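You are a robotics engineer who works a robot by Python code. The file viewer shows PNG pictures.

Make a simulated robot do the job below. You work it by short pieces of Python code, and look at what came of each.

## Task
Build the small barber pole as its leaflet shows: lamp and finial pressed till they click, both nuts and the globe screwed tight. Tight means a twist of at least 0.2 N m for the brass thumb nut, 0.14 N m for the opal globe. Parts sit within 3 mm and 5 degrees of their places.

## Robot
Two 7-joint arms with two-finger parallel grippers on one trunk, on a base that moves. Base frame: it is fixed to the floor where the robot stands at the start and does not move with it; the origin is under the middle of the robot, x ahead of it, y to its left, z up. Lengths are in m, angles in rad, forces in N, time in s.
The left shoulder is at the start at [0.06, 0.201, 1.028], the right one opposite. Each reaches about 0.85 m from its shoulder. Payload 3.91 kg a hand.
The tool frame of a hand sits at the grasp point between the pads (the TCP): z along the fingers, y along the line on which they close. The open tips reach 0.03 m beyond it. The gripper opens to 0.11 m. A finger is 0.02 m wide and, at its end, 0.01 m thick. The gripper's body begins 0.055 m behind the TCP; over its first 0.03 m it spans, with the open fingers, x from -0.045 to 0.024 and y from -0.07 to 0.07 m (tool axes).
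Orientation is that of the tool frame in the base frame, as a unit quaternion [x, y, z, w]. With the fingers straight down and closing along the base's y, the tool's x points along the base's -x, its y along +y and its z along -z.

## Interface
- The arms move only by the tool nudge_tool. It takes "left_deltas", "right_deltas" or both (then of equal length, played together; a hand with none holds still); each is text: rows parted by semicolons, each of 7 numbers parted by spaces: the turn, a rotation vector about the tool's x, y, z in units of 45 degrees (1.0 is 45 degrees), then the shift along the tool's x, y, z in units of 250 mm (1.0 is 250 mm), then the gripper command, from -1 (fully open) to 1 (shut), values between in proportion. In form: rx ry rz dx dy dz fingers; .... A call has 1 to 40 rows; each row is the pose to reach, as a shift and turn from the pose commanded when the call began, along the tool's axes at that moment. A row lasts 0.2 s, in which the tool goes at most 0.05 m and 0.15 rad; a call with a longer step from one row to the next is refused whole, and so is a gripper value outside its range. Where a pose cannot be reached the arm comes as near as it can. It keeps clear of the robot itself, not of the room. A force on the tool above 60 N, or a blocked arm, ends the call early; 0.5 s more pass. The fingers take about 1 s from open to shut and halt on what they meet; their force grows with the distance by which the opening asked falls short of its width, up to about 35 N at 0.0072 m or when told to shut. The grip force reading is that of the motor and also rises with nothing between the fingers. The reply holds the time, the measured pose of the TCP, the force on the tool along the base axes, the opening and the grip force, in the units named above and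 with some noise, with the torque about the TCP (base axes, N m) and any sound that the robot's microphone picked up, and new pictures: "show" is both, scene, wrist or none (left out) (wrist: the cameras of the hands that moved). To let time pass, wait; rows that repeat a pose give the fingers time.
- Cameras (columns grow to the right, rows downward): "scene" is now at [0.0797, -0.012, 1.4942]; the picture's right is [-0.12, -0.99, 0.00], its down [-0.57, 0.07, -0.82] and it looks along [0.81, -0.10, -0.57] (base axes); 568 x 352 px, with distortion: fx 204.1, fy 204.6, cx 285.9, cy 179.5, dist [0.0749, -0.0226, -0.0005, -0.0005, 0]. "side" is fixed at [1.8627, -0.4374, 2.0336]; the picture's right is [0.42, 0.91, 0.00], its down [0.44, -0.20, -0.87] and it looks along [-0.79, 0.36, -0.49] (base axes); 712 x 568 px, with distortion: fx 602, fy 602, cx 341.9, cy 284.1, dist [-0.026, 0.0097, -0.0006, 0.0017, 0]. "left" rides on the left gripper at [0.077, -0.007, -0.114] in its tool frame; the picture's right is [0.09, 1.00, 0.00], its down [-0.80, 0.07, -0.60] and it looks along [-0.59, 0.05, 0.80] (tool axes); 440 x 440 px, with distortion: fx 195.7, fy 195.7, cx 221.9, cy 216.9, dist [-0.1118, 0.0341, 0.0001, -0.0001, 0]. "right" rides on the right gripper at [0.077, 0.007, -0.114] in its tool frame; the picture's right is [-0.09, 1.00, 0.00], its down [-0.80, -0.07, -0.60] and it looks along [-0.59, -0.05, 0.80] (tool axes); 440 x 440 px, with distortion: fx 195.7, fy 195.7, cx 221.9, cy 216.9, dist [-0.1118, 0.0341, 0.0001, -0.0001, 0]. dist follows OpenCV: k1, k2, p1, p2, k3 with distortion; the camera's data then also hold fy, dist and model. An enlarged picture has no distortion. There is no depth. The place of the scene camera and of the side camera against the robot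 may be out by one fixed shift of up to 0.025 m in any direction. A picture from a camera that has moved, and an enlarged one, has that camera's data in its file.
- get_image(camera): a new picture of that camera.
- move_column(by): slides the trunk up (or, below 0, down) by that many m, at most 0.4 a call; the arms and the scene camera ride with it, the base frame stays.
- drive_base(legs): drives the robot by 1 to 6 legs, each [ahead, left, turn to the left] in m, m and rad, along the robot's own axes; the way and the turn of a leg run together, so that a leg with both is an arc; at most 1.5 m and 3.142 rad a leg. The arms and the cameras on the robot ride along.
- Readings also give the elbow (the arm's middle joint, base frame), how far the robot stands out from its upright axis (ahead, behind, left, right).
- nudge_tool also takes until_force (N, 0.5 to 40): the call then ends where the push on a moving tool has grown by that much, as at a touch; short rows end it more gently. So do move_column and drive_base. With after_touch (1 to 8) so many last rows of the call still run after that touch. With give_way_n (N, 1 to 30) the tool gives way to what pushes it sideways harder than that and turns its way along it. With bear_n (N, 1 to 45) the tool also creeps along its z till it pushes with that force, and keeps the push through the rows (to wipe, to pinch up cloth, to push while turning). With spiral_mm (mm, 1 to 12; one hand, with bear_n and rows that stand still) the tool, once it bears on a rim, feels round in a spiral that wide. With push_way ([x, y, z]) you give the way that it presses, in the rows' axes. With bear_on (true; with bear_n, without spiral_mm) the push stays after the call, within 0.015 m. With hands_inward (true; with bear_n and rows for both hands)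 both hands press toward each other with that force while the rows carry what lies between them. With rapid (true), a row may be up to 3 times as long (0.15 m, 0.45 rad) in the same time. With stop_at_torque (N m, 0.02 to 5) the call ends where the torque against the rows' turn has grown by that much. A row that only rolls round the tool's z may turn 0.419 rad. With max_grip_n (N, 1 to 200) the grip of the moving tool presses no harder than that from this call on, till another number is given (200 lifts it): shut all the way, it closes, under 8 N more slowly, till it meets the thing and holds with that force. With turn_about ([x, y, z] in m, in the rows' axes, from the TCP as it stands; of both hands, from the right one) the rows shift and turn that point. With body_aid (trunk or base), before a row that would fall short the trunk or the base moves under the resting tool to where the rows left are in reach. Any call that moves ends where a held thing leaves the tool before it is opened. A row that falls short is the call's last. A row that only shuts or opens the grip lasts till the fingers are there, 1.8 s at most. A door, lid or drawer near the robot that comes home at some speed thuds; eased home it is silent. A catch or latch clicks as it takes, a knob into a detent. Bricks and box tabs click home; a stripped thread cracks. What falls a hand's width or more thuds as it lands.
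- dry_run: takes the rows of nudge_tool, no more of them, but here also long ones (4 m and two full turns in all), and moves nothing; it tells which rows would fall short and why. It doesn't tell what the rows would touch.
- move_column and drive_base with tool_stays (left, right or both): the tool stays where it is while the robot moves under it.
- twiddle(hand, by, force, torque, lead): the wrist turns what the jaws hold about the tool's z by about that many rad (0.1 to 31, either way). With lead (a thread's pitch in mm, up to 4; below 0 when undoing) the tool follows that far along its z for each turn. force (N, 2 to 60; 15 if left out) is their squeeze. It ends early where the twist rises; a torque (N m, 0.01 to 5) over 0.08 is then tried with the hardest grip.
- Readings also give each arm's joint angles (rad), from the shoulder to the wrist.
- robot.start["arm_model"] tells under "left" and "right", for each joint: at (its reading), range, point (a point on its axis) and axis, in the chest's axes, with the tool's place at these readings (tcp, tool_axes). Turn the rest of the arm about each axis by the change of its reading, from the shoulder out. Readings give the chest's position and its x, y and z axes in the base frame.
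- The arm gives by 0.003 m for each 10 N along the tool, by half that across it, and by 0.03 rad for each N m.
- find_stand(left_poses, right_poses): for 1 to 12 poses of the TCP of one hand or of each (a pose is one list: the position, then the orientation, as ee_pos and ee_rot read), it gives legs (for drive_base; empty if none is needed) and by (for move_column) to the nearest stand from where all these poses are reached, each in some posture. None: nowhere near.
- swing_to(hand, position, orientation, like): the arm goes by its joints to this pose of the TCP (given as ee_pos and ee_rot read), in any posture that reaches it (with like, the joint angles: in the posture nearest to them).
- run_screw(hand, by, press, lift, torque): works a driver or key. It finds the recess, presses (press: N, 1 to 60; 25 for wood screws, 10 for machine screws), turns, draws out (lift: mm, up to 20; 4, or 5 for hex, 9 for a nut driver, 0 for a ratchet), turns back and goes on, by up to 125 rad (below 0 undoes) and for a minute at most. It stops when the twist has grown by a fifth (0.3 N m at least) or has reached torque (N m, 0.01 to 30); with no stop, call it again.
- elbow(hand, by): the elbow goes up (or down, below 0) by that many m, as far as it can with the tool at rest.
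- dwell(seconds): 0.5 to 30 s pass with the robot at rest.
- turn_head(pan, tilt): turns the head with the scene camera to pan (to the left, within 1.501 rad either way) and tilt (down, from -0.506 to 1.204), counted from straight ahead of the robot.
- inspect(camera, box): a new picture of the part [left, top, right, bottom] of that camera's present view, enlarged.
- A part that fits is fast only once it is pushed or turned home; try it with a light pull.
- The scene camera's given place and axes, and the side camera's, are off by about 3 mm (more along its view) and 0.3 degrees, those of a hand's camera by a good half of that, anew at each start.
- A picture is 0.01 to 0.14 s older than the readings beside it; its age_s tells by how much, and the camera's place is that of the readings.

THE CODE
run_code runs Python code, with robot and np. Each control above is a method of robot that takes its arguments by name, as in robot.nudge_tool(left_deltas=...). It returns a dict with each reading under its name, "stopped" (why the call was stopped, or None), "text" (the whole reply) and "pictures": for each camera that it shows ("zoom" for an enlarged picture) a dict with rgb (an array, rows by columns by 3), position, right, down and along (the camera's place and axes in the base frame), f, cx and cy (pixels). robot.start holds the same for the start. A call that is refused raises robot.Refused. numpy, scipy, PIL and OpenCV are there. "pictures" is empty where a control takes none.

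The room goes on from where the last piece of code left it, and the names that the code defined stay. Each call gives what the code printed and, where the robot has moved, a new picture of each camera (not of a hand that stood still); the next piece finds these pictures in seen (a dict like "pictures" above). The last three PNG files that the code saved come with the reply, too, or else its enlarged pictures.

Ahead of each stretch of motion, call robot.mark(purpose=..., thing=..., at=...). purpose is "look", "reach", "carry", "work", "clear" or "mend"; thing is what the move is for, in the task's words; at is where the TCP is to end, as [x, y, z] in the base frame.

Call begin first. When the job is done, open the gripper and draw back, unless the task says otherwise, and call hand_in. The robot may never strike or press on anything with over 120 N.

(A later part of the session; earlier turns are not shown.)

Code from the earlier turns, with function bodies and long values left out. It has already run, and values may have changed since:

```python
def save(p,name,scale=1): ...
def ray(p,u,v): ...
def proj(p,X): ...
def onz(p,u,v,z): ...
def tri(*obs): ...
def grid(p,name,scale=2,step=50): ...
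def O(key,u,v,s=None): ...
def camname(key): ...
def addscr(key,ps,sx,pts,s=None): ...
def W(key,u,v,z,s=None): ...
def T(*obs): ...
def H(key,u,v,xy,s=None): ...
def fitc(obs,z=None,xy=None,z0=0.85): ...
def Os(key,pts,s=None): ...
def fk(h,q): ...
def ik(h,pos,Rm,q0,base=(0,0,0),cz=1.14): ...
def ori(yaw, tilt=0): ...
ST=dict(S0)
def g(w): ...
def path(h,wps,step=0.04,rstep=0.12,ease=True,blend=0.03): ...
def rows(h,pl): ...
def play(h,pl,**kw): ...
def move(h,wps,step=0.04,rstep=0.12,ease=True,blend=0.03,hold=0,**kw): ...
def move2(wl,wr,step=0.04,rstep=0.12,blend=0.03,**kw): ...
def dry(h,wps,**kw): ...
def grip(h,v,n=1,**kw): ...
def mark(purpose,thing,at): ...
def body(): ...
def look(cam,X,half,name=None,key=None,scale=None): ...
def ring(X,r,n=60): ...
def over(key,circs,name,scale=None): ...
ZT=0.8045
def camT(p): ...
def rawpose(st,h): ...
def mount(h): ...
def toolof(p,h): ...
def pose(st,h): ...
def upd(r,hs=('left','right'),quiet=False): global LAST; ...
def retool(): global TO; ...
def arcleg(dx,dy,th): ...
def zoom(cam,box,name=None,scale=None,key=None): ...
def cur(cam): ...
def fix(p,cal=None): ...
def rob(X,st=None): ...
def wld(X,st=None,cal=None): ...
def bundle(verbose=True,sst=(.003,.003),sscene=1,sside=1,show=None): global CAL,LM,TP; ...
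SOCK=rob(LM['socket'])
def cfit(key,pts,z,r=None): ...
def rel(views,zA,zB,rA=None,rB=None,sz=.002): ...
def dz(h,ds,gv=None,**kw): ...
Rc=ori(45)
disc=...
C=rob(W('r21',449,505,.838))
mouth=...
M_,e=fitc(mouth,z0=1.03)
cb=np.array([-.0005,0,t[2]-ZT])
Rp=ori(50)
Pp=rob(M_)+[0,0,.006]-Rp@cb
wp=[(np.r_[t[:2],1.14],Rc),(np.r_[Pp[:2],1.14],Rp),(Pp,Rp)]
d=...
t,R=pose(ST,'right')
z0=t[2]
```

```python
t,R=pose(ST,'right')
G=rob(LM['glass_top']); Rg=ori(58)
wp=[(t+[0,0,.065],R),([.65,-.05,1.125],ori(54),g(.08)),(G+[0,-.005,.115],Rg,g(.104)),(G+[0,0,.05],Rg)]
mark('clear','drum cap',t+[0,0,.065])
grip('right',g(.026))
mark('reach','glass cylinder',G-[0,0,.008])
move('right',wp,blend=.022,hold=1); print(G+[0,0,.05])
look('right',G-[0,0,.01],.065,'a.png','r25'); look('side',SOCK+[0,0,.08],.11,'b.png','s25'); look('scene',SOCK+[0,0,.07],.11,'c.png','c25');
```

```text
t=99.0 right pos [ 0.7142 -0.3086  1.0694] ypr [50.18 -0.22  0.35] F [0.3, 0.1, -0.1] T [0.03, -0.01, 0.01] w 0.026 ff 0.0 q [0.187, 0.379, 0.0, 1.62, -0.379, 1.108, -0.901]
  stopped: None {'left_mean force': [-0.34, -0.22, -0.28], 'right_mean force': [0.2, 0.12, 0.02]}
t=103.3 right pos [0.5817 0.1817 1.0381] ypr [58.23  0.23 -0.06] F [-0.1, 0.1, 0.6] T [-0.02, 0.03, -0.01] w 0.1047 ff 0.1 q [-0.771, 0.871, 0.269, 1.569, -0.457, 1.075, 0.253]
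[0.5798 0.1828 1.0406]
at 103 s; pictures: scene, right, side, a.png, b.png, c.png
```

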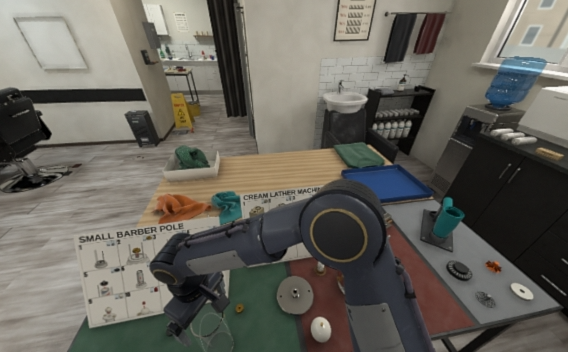

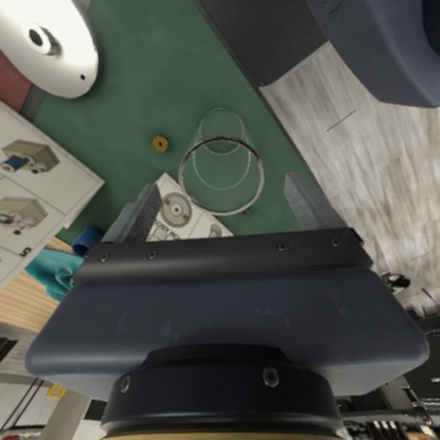

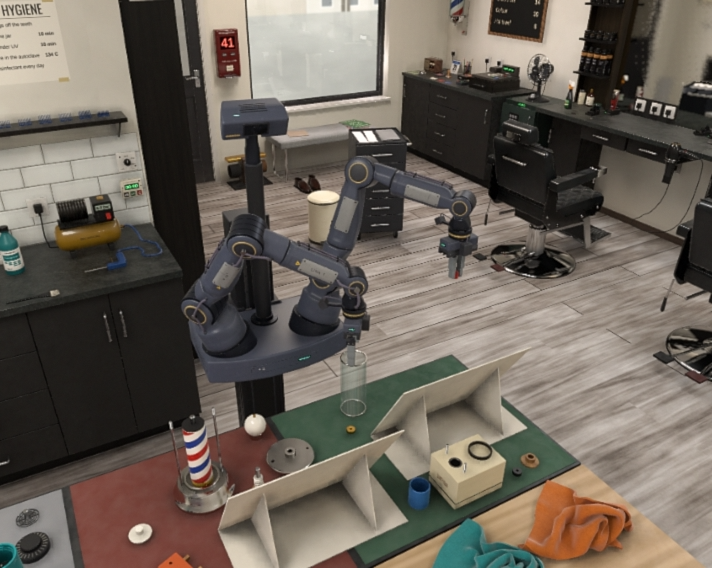

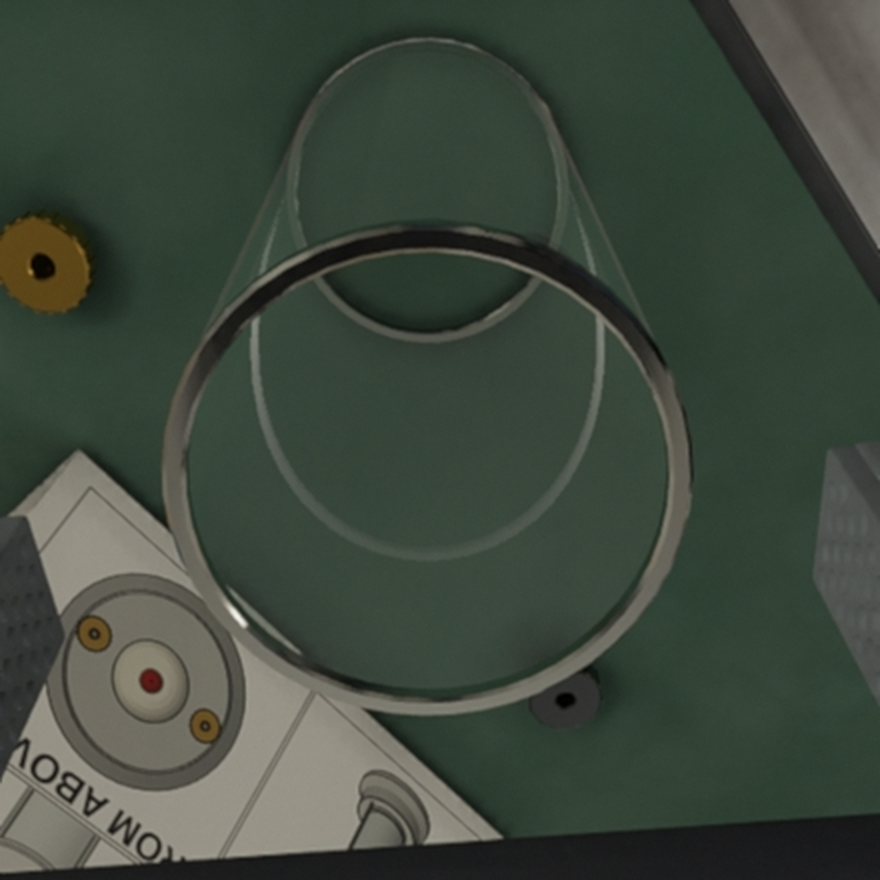

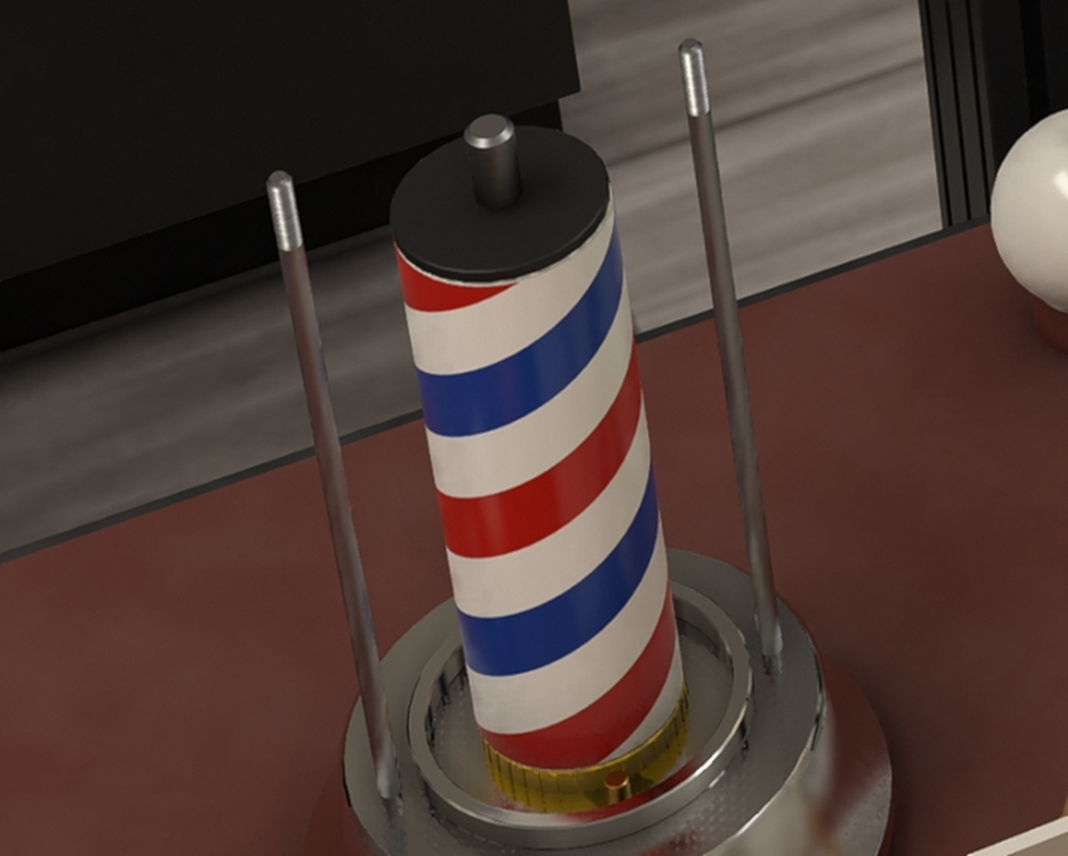

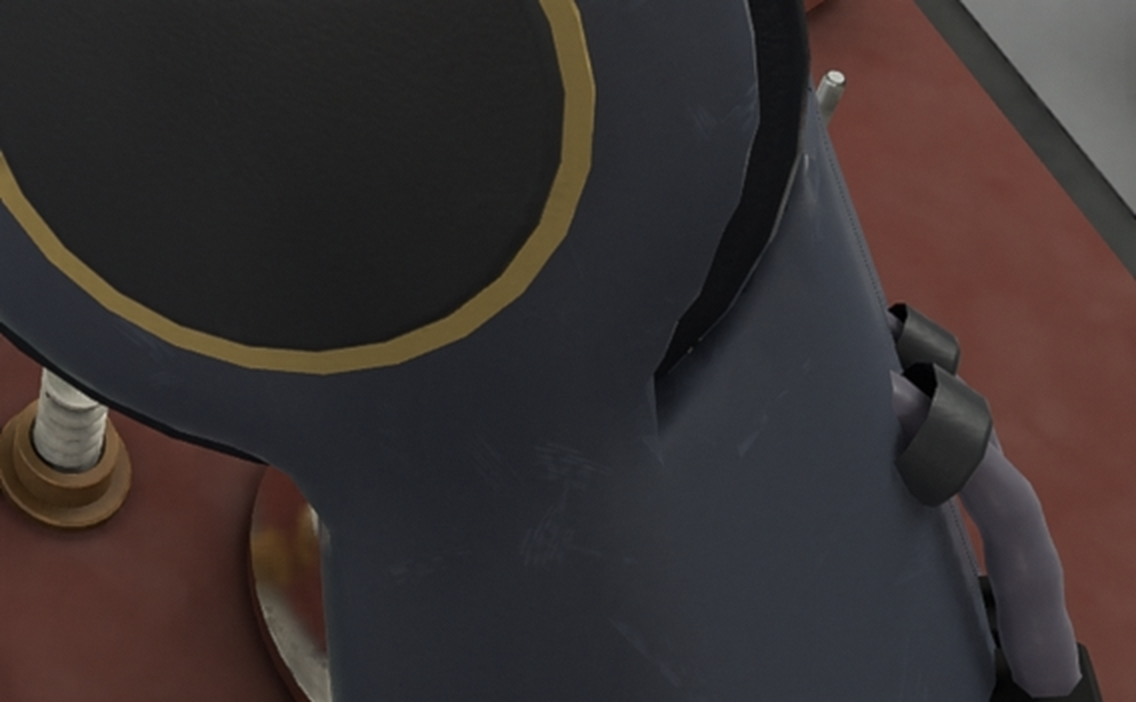

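```python
c,e=fitc(Os('r25',[(162,475),(195,350),(290,257),(420,222),(560,252),(660,350),(694,470),(660,595),(570,682),(430,716),(300,685),(200,600)]),z=G[2]); print(c,e)
cb,e=fitc(Os('r25',[(286,195),(320,90),(425,37),(530,85),(570,195),(525,305),(430,344),(330,302)]),z=.806); print(cb,e)
G=rob(c)
mark('reach','glass cylinder',G-[0,0,.010])
move('right',[(G+[0,0,.033],Rg),(G-[0,0,.012],Rg,g(.096))],step=.018,blend=.004,hold=1)
t,R=pose(ST,'right'); e=R.T@(G-t); print('glass top in tool',e)
if abs(e[0])<.0035 and abs(e[1])<.002:
    grip('right',1,max_grip_n=15)
    t,R=pose(ST,'right'); print(R.T@(G-t))
look('right',G-[0,0,.02],.075,'a.png','r26');
```

```text
[0.583  0.1843 0.9906 0.0397] 0.21
[0.5831 0.1836 0.806  0.0391] 0.21
t=104.7 right pos [0.5817 0.184  0.9807] ypr [57.76 -0.27 -0.22] F [0.9, -0.2, -1.0] T [0.0, 0.04, -0.02] w 0.0968 ff 0.0 q [-0.773, 0.97, 0.222, 1.613, -0.504, 0.922, 0.295]
glass top in tool [-0.0005 -0.0011 -0.0098]
t=106.3 right pos [0.5821 0.1843 0.9813] ypr [57.77 -0.01  0.  ] F [-0.7, -0.4, 0.4] T [0.1, 0.01, 0.0] w 0.0777 ff 13.5 q [-0.771, 0.972, 0.223, 1.609, -0.501, 0.929, 0.291]
  stopped: None {'left_mean force': [-0.06, 0.0, -0.15], 'right_mean force': [0.19, 0.07, -0.04]}
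[ 0.     -0.0009 -0.0093]
at 106 s; pictures: scene, right, side, a.png
```

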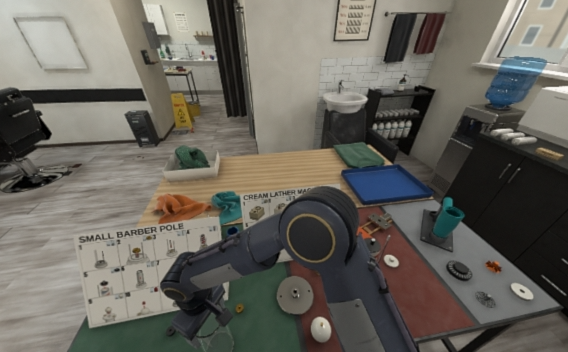

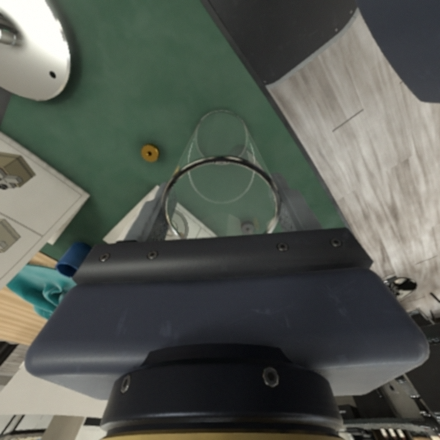

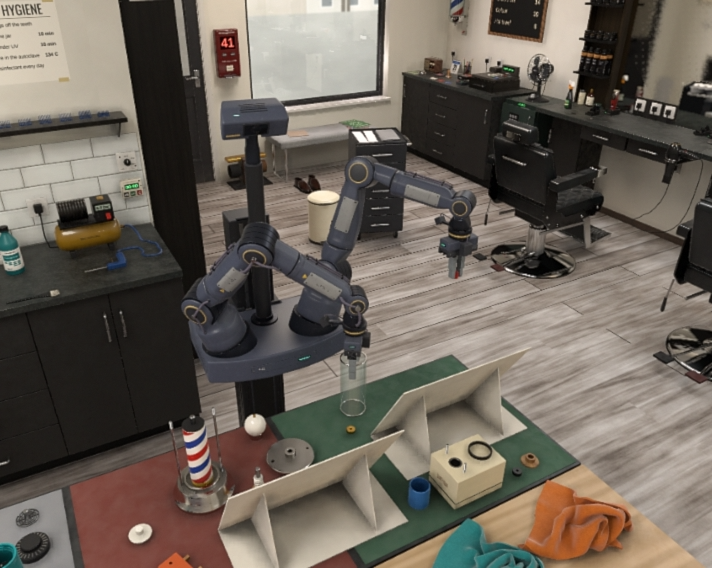

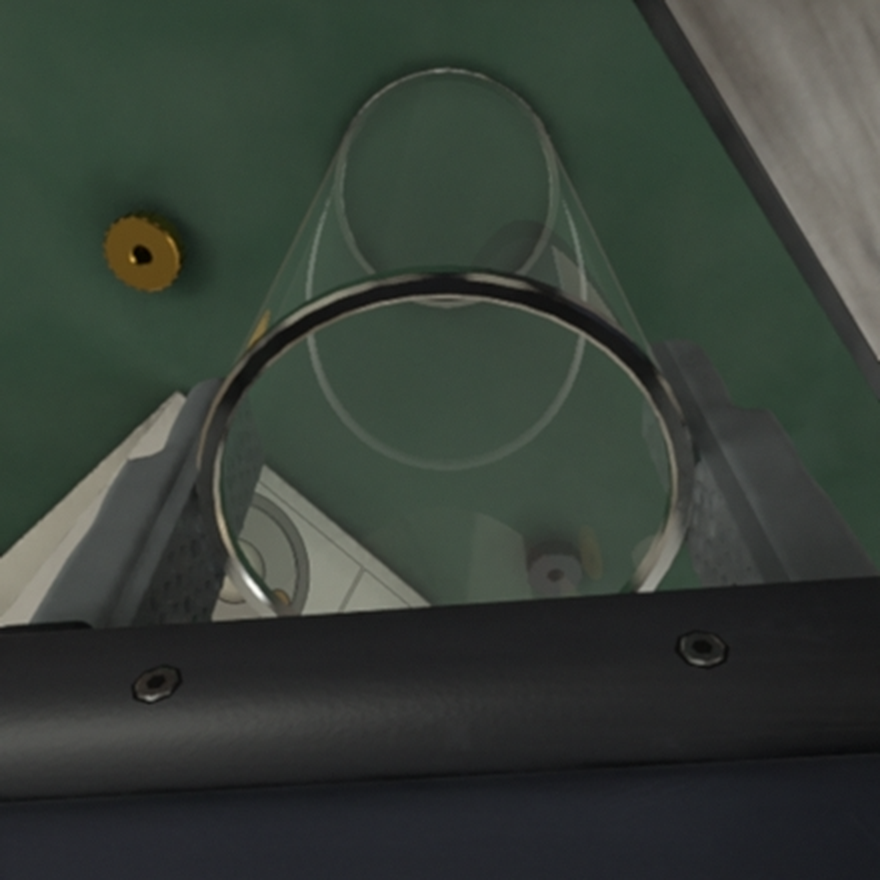

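```python
t,R=pose(ST,'right'); gb=np.array([0,0,t[2]-ZT])
Rp=ori(58); Pp=np.r_[SOCK[:2],1.076]-Rp@gb
wp=[(t+[0,0,.09],R),([.63,-.03,1.255],R),(Pp+[-.01,.035,.025],Rp),(Pp,Rp)]
dry('right',wp,step=.035)
mark('carry','glass cylinder',np.r_[SOCK[:2],.854+gb[2]])
move('right',wp,step=.035,blend=.04,hold=2); print(Pp)
X=np.r_[SOCK[:2],1.06]
look('scene',X,.06,'a.png','c27'); look('right',X,.07,'b.png','r27'); look('side',X,.055,'c.png','s27');
```

```text
21 rows: every row is in reach
t=111.6 right pos [ 0.7134 -0.3051  1.2523] ypr [57.66  0.07 -0.03] F [0.6, -0.6, -1.4] T [-0.02, -0.02, -0.01] w 0.0777 ff 14.3 q [0.037, 0.265, 0.017, 1.213, -0.358, 1.646, -1.059]
  stopped: None {'left_mean force': [0.06, 0.16, -0.24], 'right_mean force': [0.26, 0.22, -1.87]}
[ 0.714  -0.3081  1.2528]
at 112 s; pictures: scene, right, side, a.png, b.png, c.png
```

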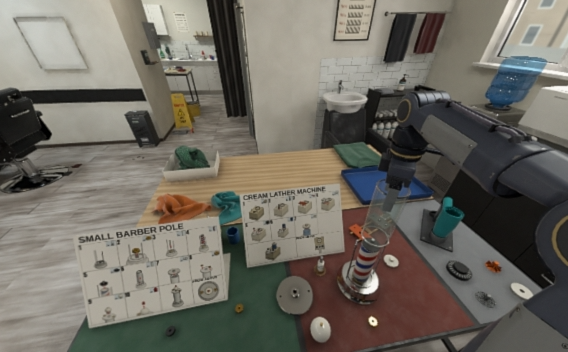

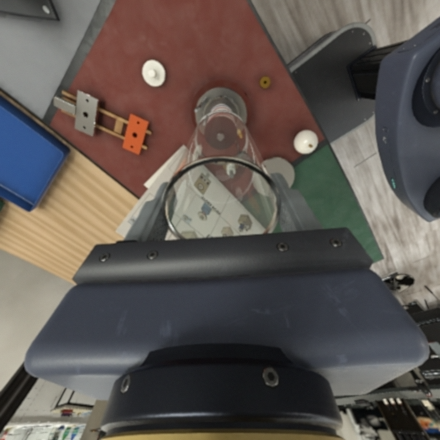

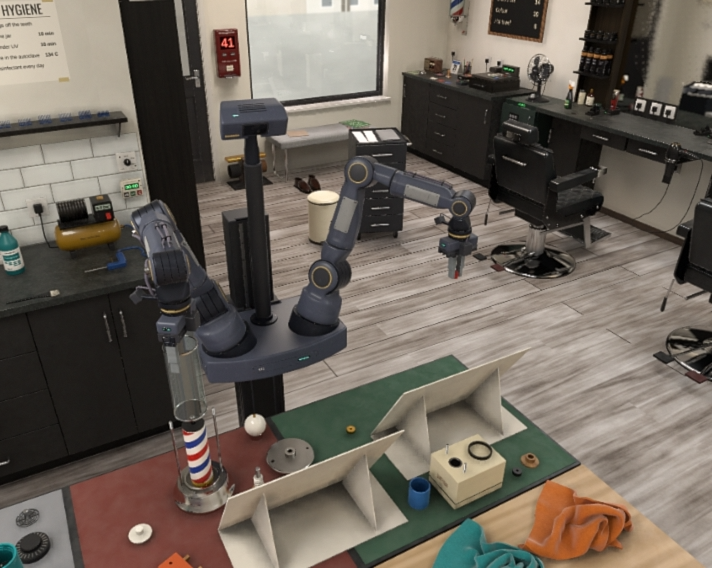

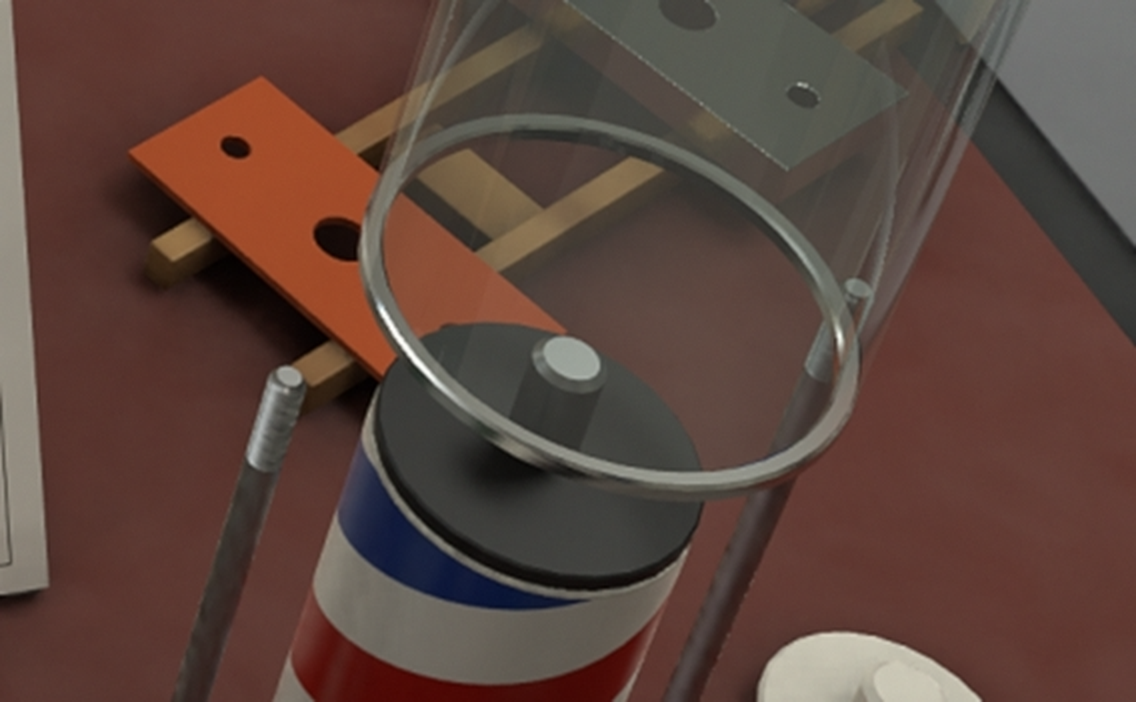

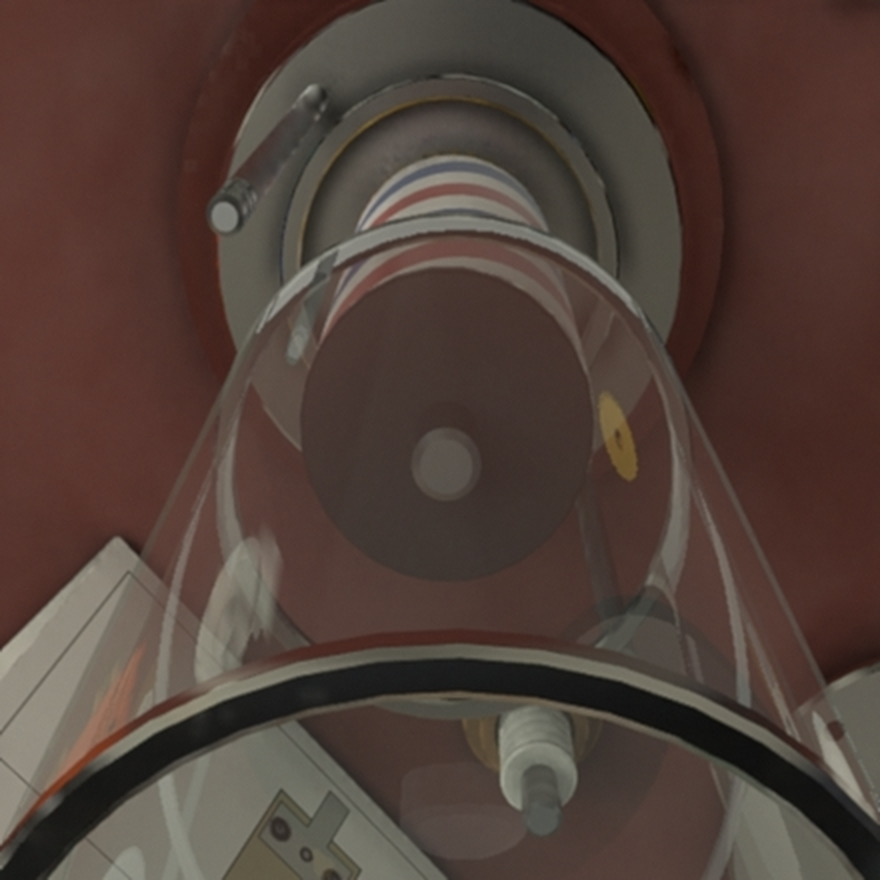

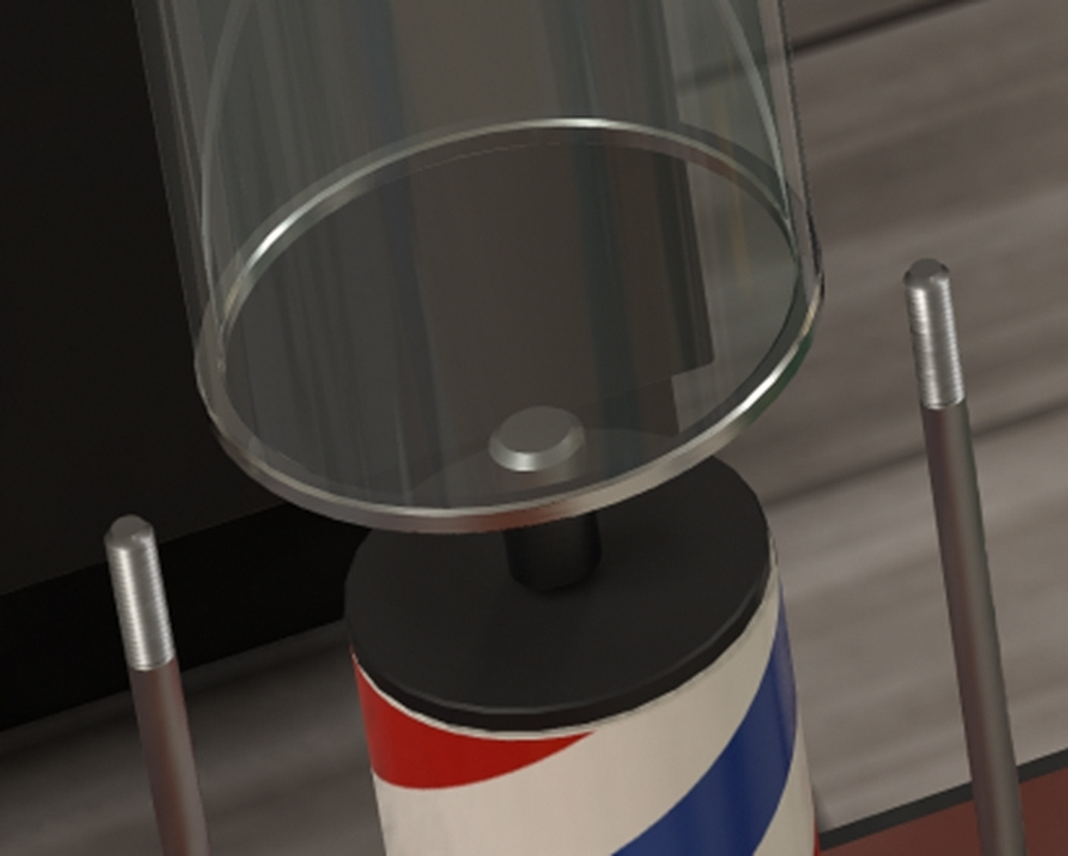

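```python
d=rel({'c27':([(358,255),(400,157),(530,113),(700,155),(820,260),(861,370),(810,465),(690,499),(550,470),(420,380)],[(571,358)]),
'r27':([(217,460),(262,315),(350,234),(455,211),(560,240),(650,330),(691,460),(670,575),(460,718),(240,575)],[(445,467)]),
's27':([(195,370),(250,240),(400,146),(580,116),(750,170),(824,285),(770,405),(620,502),(440,533),(270,490)],[(536,430)])},1.077,1.0565,.0397,None)
print(d, 'pin',T(O('c27',571,358),O('s27',536,430)))
t,R=pose(ST,'right')
print('rods',T(O('c27',288,377),O('s27',926,271)),T(O('c27',857,289),O('s27',129,527)))
if np.linalg.norm(d[:2])<.005:
    xy=t[:2]-d[:2]
    move('right',[(np.r_[xy,t[2]-.012],Rp),(np.r_[xy,.867+gb[2]],Rp)],step=.02,blend=.003,hold=1); print(xy,.867+gb[2])
    X=np.r_[SOCK[:2],.865]
    look('scene',X,.05,'a.png','c28'); look('right',X,.06,'b.png','r28'); look('side',X,.048,'c.png','s28');
```

```text
c27 A [ 0.7115 -0.3083  1.077 ] B [ 0.7153 -0.3093  1.0565] d mm [-3.74  0.98]
  r27 A [ 0.7127 -0.3058  1.077 ] B [ 0.715  -0.3053  1.0565] d mm [-2.26 -0.5 ]
  s27 A [ 0.7131 -0.3091  1.077 ] B [ 0.711  -0.3077  1.0565] d mm [ 2.09 -1.45]
  res mm [-0.02  0.24  0.23 -0.69 -0.2   0.45 -0.29]
[-0.0016 -0.0006  0.0176] pin (array([ 0.7136, -0.3079,  1.0587]), array([0., 0.]))
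rods (array([ 0.7112, -0.2558,  1.0645]), array([0.0001, 0.0001])) (array([ 0.7173, -0.3595,  1.0648]), array([0., 0.]))
t=114.6 right pos [ 0.7147 -0.3058  1.042 ] ypr [58.17  0.07 -0.21] F [0.2, 0.1, -1.9] T [0.0, 0.03, 0.01] w 0.0777 ff 14.4 q [0.166, 0.414, -0.044, 1.665, -0.386, 1.021, -1.026]
[ 0.715  -0.3045] 1.0438233346212131
at 115 s; pictures: scene, right, side, a.png, b.png, c.png
```

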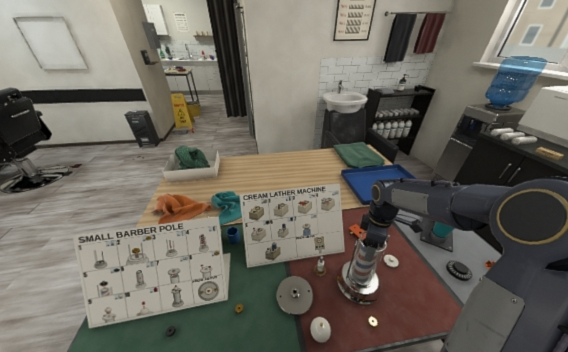

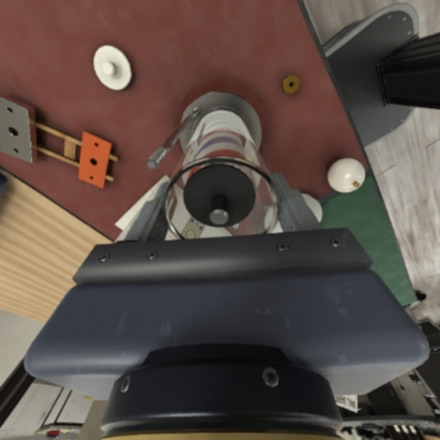

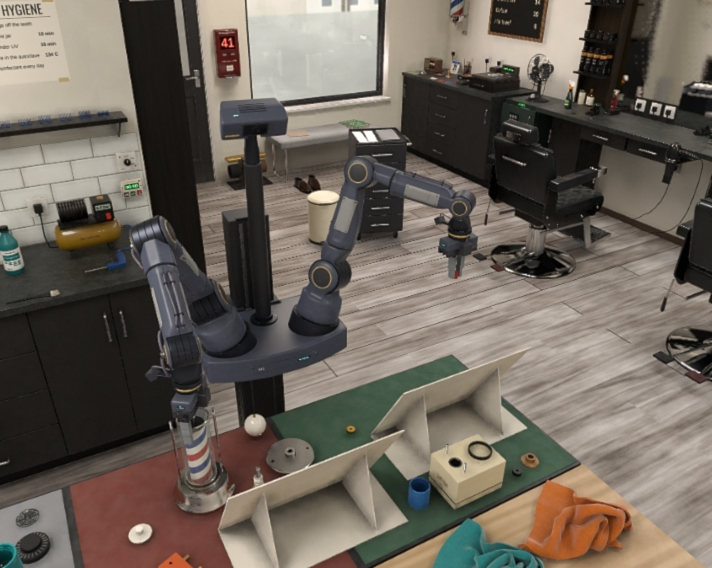

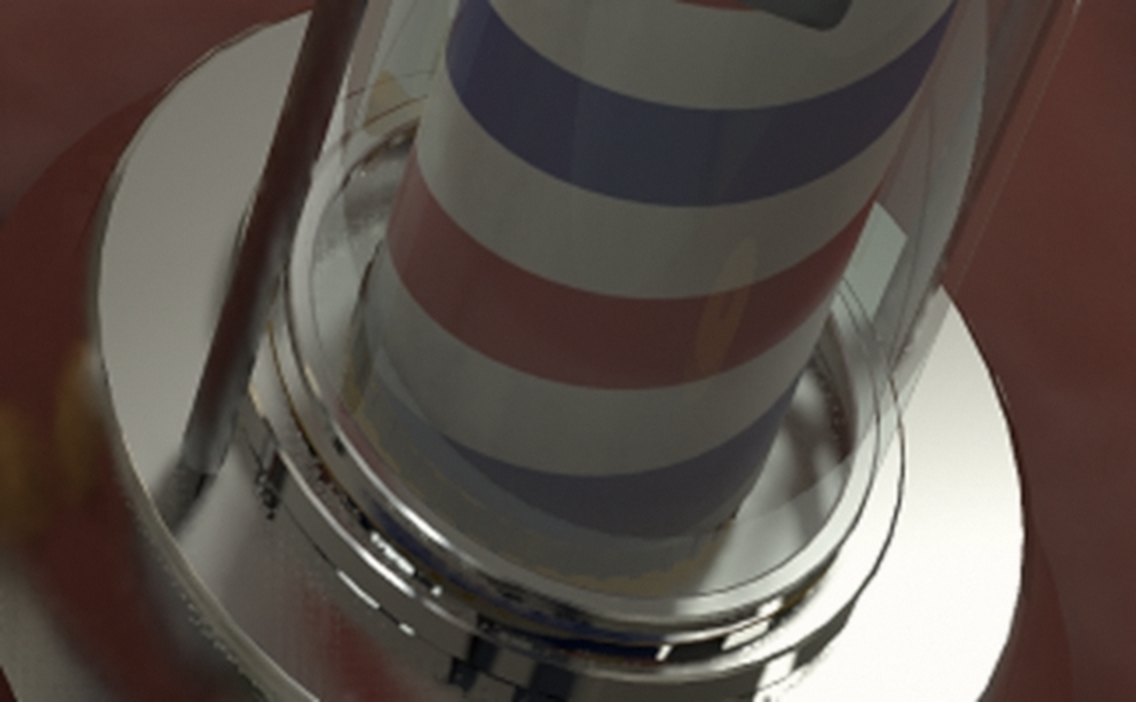

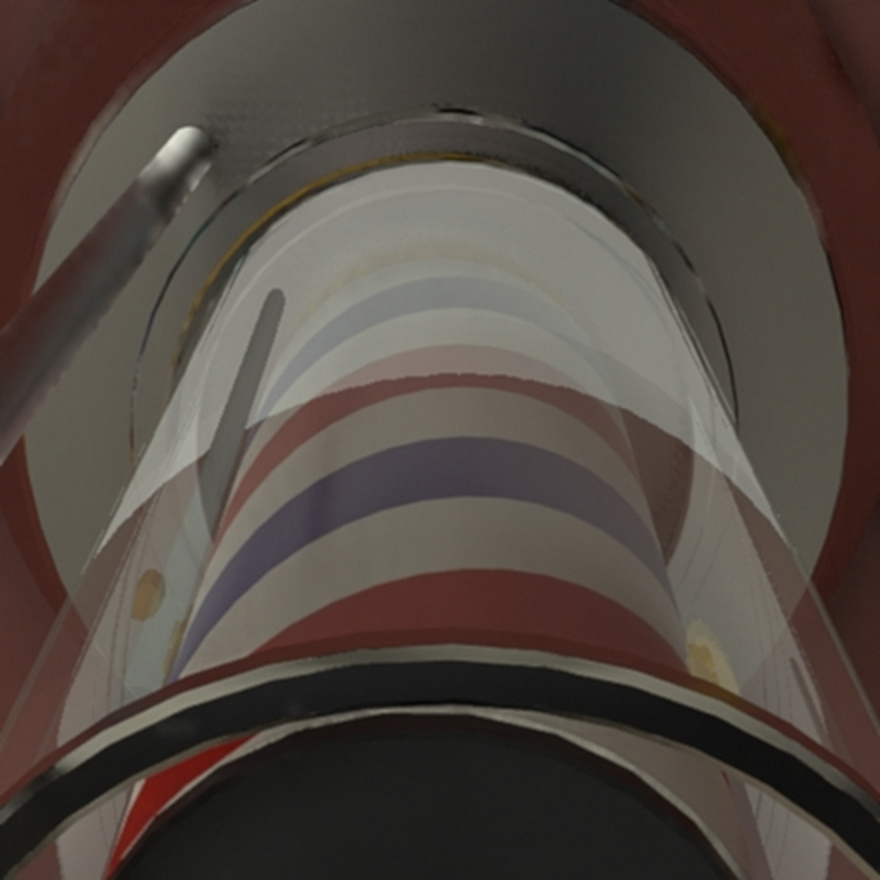

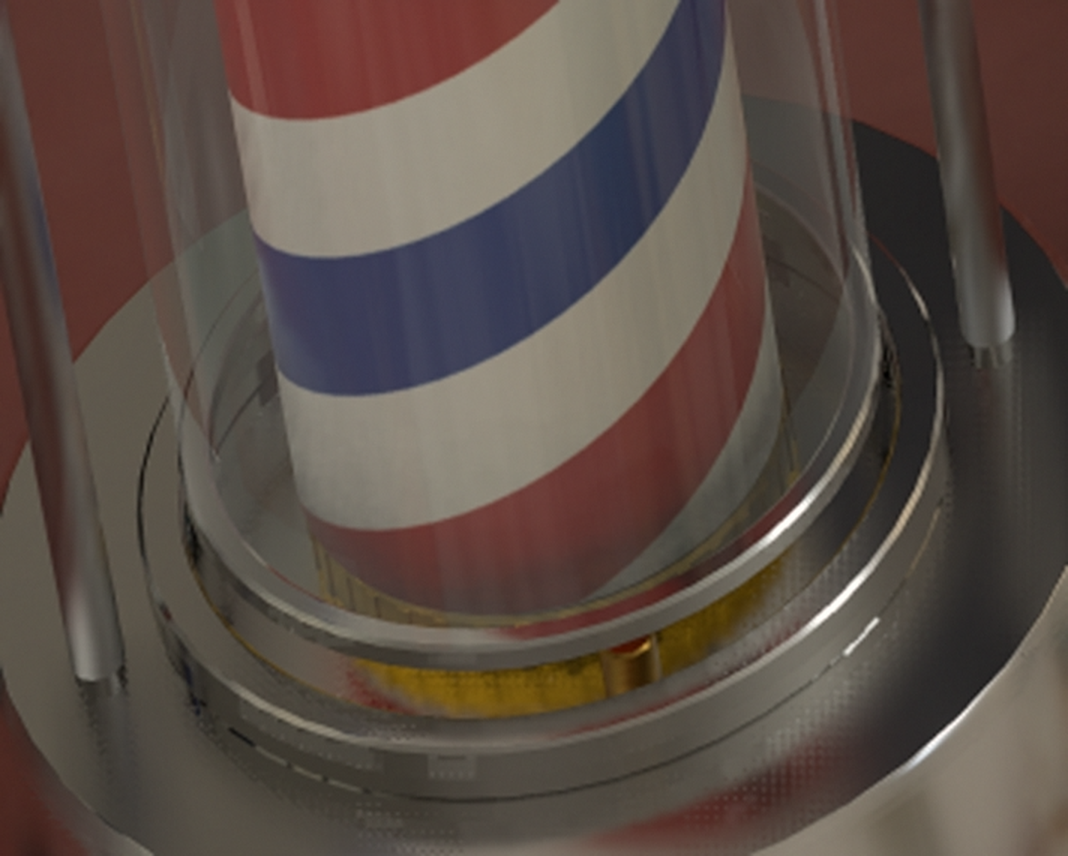

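```python
d=rel({'c28':([(289,290),(305,385),(360,485),(450,572),(560,622),(670,636),(780,612),(860,540),(893,440)],[(252,395),(300,487),(400,590),(520,655),(660,676),(790,648),(870,575),(904,460),(240,250)]),
'r28':([(235,265),(300,205),(370,173),(450,162),(530,176),(600,213),(650,262)],[(131,420),(165,290),(240,187),(340,128),(450,112),(570,143),(670,235),(725,340),(737,420)]),
's28':([(183,480),(215,570),(300,635),(400,664),(500,668),(620,647),(740,590),(840,490),(882,360)],[(141,520),(170,630),(250,705),(400,752),(550,748),(700,705),(830,620),(920,500),(942,400),(910,280)])},.8660,.860,.0395,.0447)
print(d)
print(cfit('r28',[(235,265),(300,205),(370,173),(450,162),(530,176),(600,213),(650,262)],.8655))
t,R=pose(ST,'right'); z0=t[2]
if np.linalg.norm(d[:2])<.003:
    move('right',[(t+[-d[0],-d[1],-.002],R),(t+[-d[0],-d[1],-.0135],R)],step=.0025,ease=False,blend=0,until_force=4)
    print('down',z0-pose(ST,'right')[0][2])
    look('scene',X,.05,'a.png','c29'); look('side',X,.048,'c.png','s29'); look('right',np.r_[SOCK[:2],1.04],.065,'b.png','r29')
```

```text
c28 A [ 0.7115 -0.3085  0.866 ] B [ 0.7146 -0.3082  0.86  ] d mm [-3.08 -0.3 ]
  r28 A [ 0.7149 -0.3066  0.866 ] B [ 0.7161 -0.3074  0.86  ] d mm [-1.2   0.78]
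  s28 A [ 0.7121 -0.3076  0.866 ] B [ 0.7138 -0.3077  0.86  ] d mm [-1.76  0.11]
  res mm [ 0.92  0.6  -0.87 -0.65 -0.05  0.05 -0.02]
[-0.002   0.0002  0.0058]
[ 0.7148 -0.3068  0.8655]
t=116.6 right pos [ 0.7167 -0.3045  1.0303] ypr [58.23 -0.05 -0.05] F [0.1, 0.8, -1.8] T [-0.03, -0.01, 0.0] w 0.0777 ff 14.3 q [0.175, 0.438, -0.047, 1.667, -0.387, 0.993, -1.026]
  stopped: stopped in row 6 (right hand): the force on the tool changed by as much as was asked; the commanded pose now lies on the row's line, as far along as the tool got {'stopped in row 6 (right hand)': "the force on the tool changed by as much as was asked; the commanded pose now lies on the row's line, as far along as the tool got"}
down 0.011730820417268584
at 117 s; pictures: scene, right, side, a.png, c.png, b.png
```

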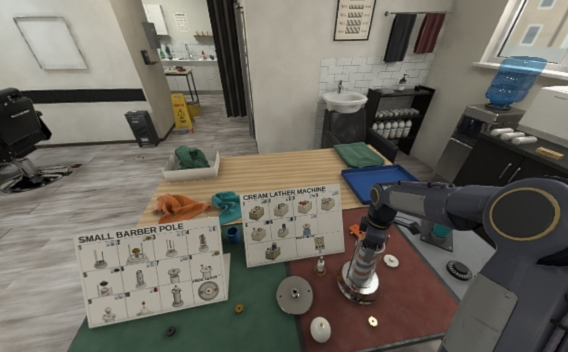

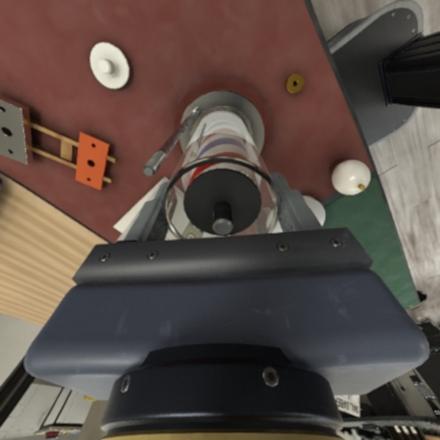

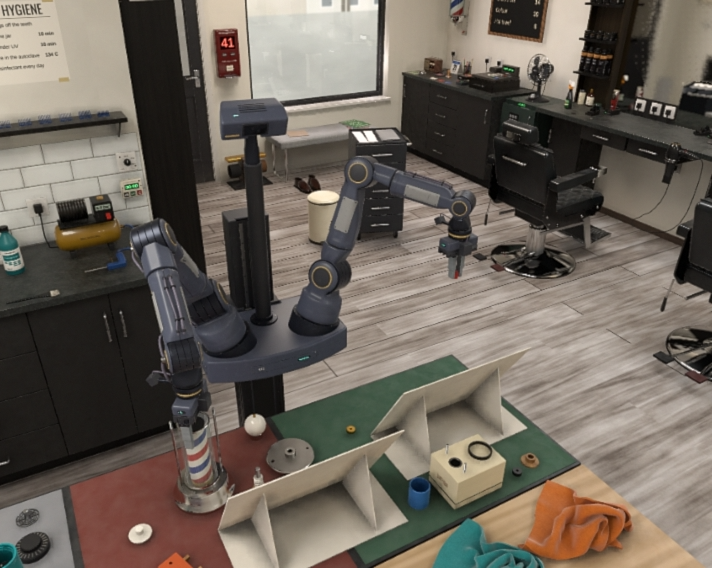

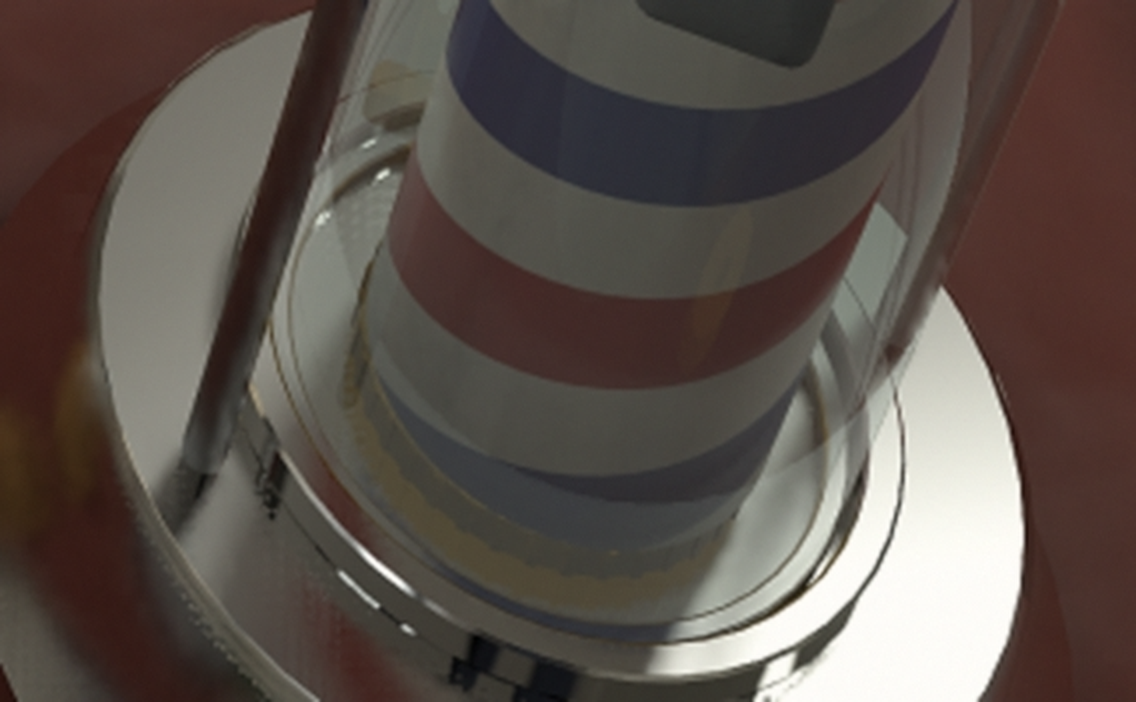

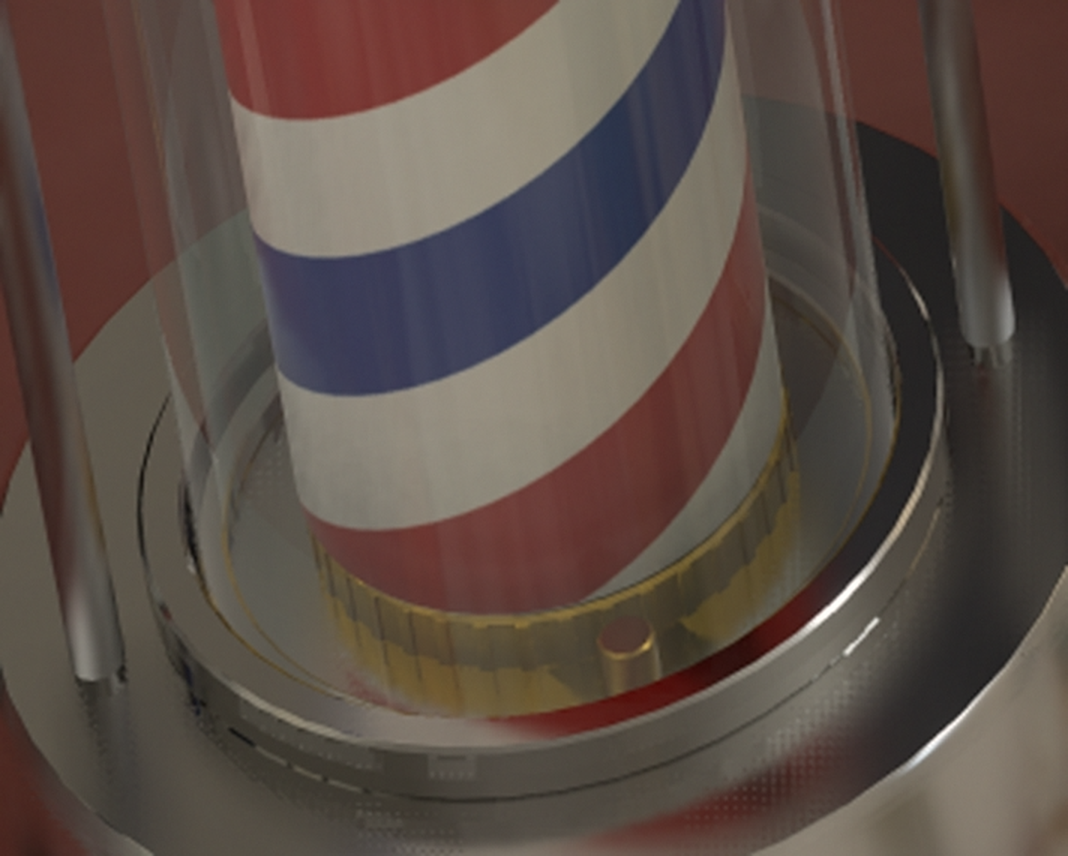

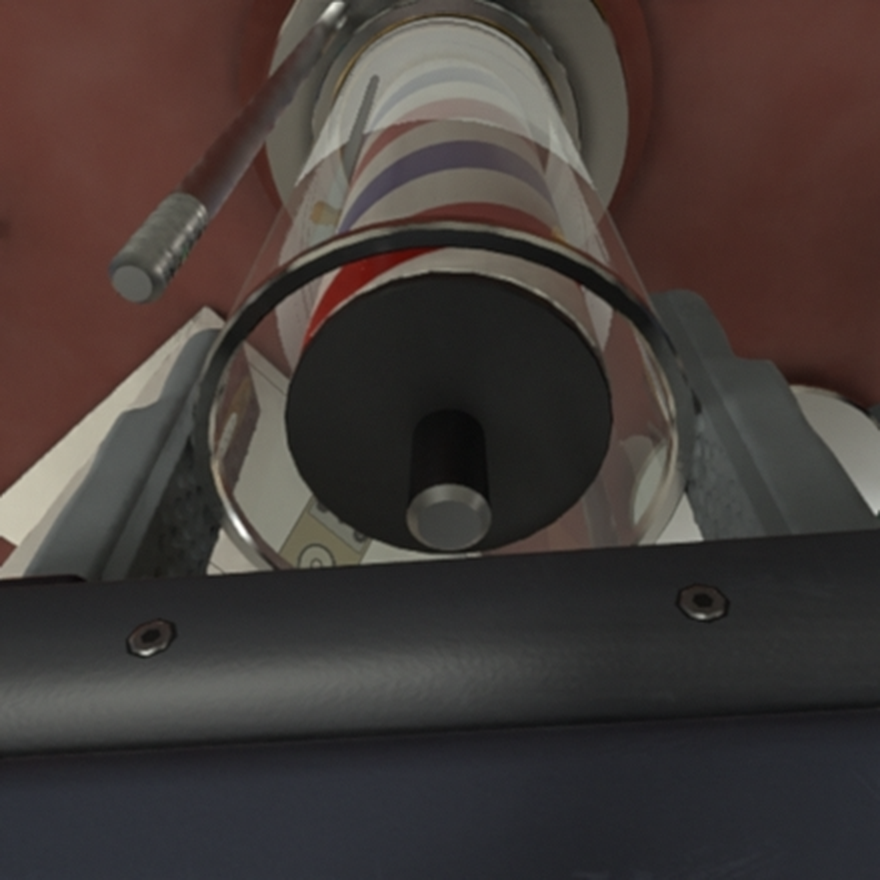

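```python
t,R=pose(ST,'right')
Hb=rob(LM['plate_hub']); Rh=ori(8)
wp=[(t+[0,0,.10],R),([.70,-.16,1.12],ori(32),g(.07)),(Hb+[0,0,.17],Rh,g(.05)),(Hb+[0,0,.05],Rh)]
dry('right',wp+[(Hb+[0,0,.017],Rh)])
mark('clear','glass cylinder',t+[0,0,.10])
grip('right',g(.094))
mark('reach','top plate',Hb+[0,0,.0175])
move('right',wp,blend=.025,hold=1); print(Hb+[0,0,.05])
look('right',Hb-[0,0,.01],.075,'a.png','r30'); X=np.r_[SOCK[:2],1.055]
look('side',X,.055,'b.png','s30'); look('scene',X,.055,'c.png','c30');
```

```text
16 rows: every row is in reach
t=117.4 right pos [ 0.7168 -0.3046  1.0302] ypr [58.23 -0.02 -0.03] F [-0.4, -0.1, -0.2] T [0.02, 0.01, 0.01] w 0.0938 ff 0.1 q [0.175, 0.438, -0.047, 1.665, -0.387, 0.993, -1.026]
  stopped: None {'left_mean force': [0.22, 0.05, 0.39], 'right_mean force': [0.11, 0.08, -0.19]}
t=121.4 right pos [ 0.6958 -0.0652  0.8817] ypr [ 7.83 -0.15 -0.05] F [-0.6, 0.3, -0.1] T [-0.01, 0.01, 0.0] w 0.0506 ff 0.1 q [-0.337, 0.902, -0.14, 1.82, -0.449, 0.552, 0.506]
[ 0.6962 -0.0646  0.8817]
at 121 s; pictures: scene, right, side, a.png, b.png, c.png
```

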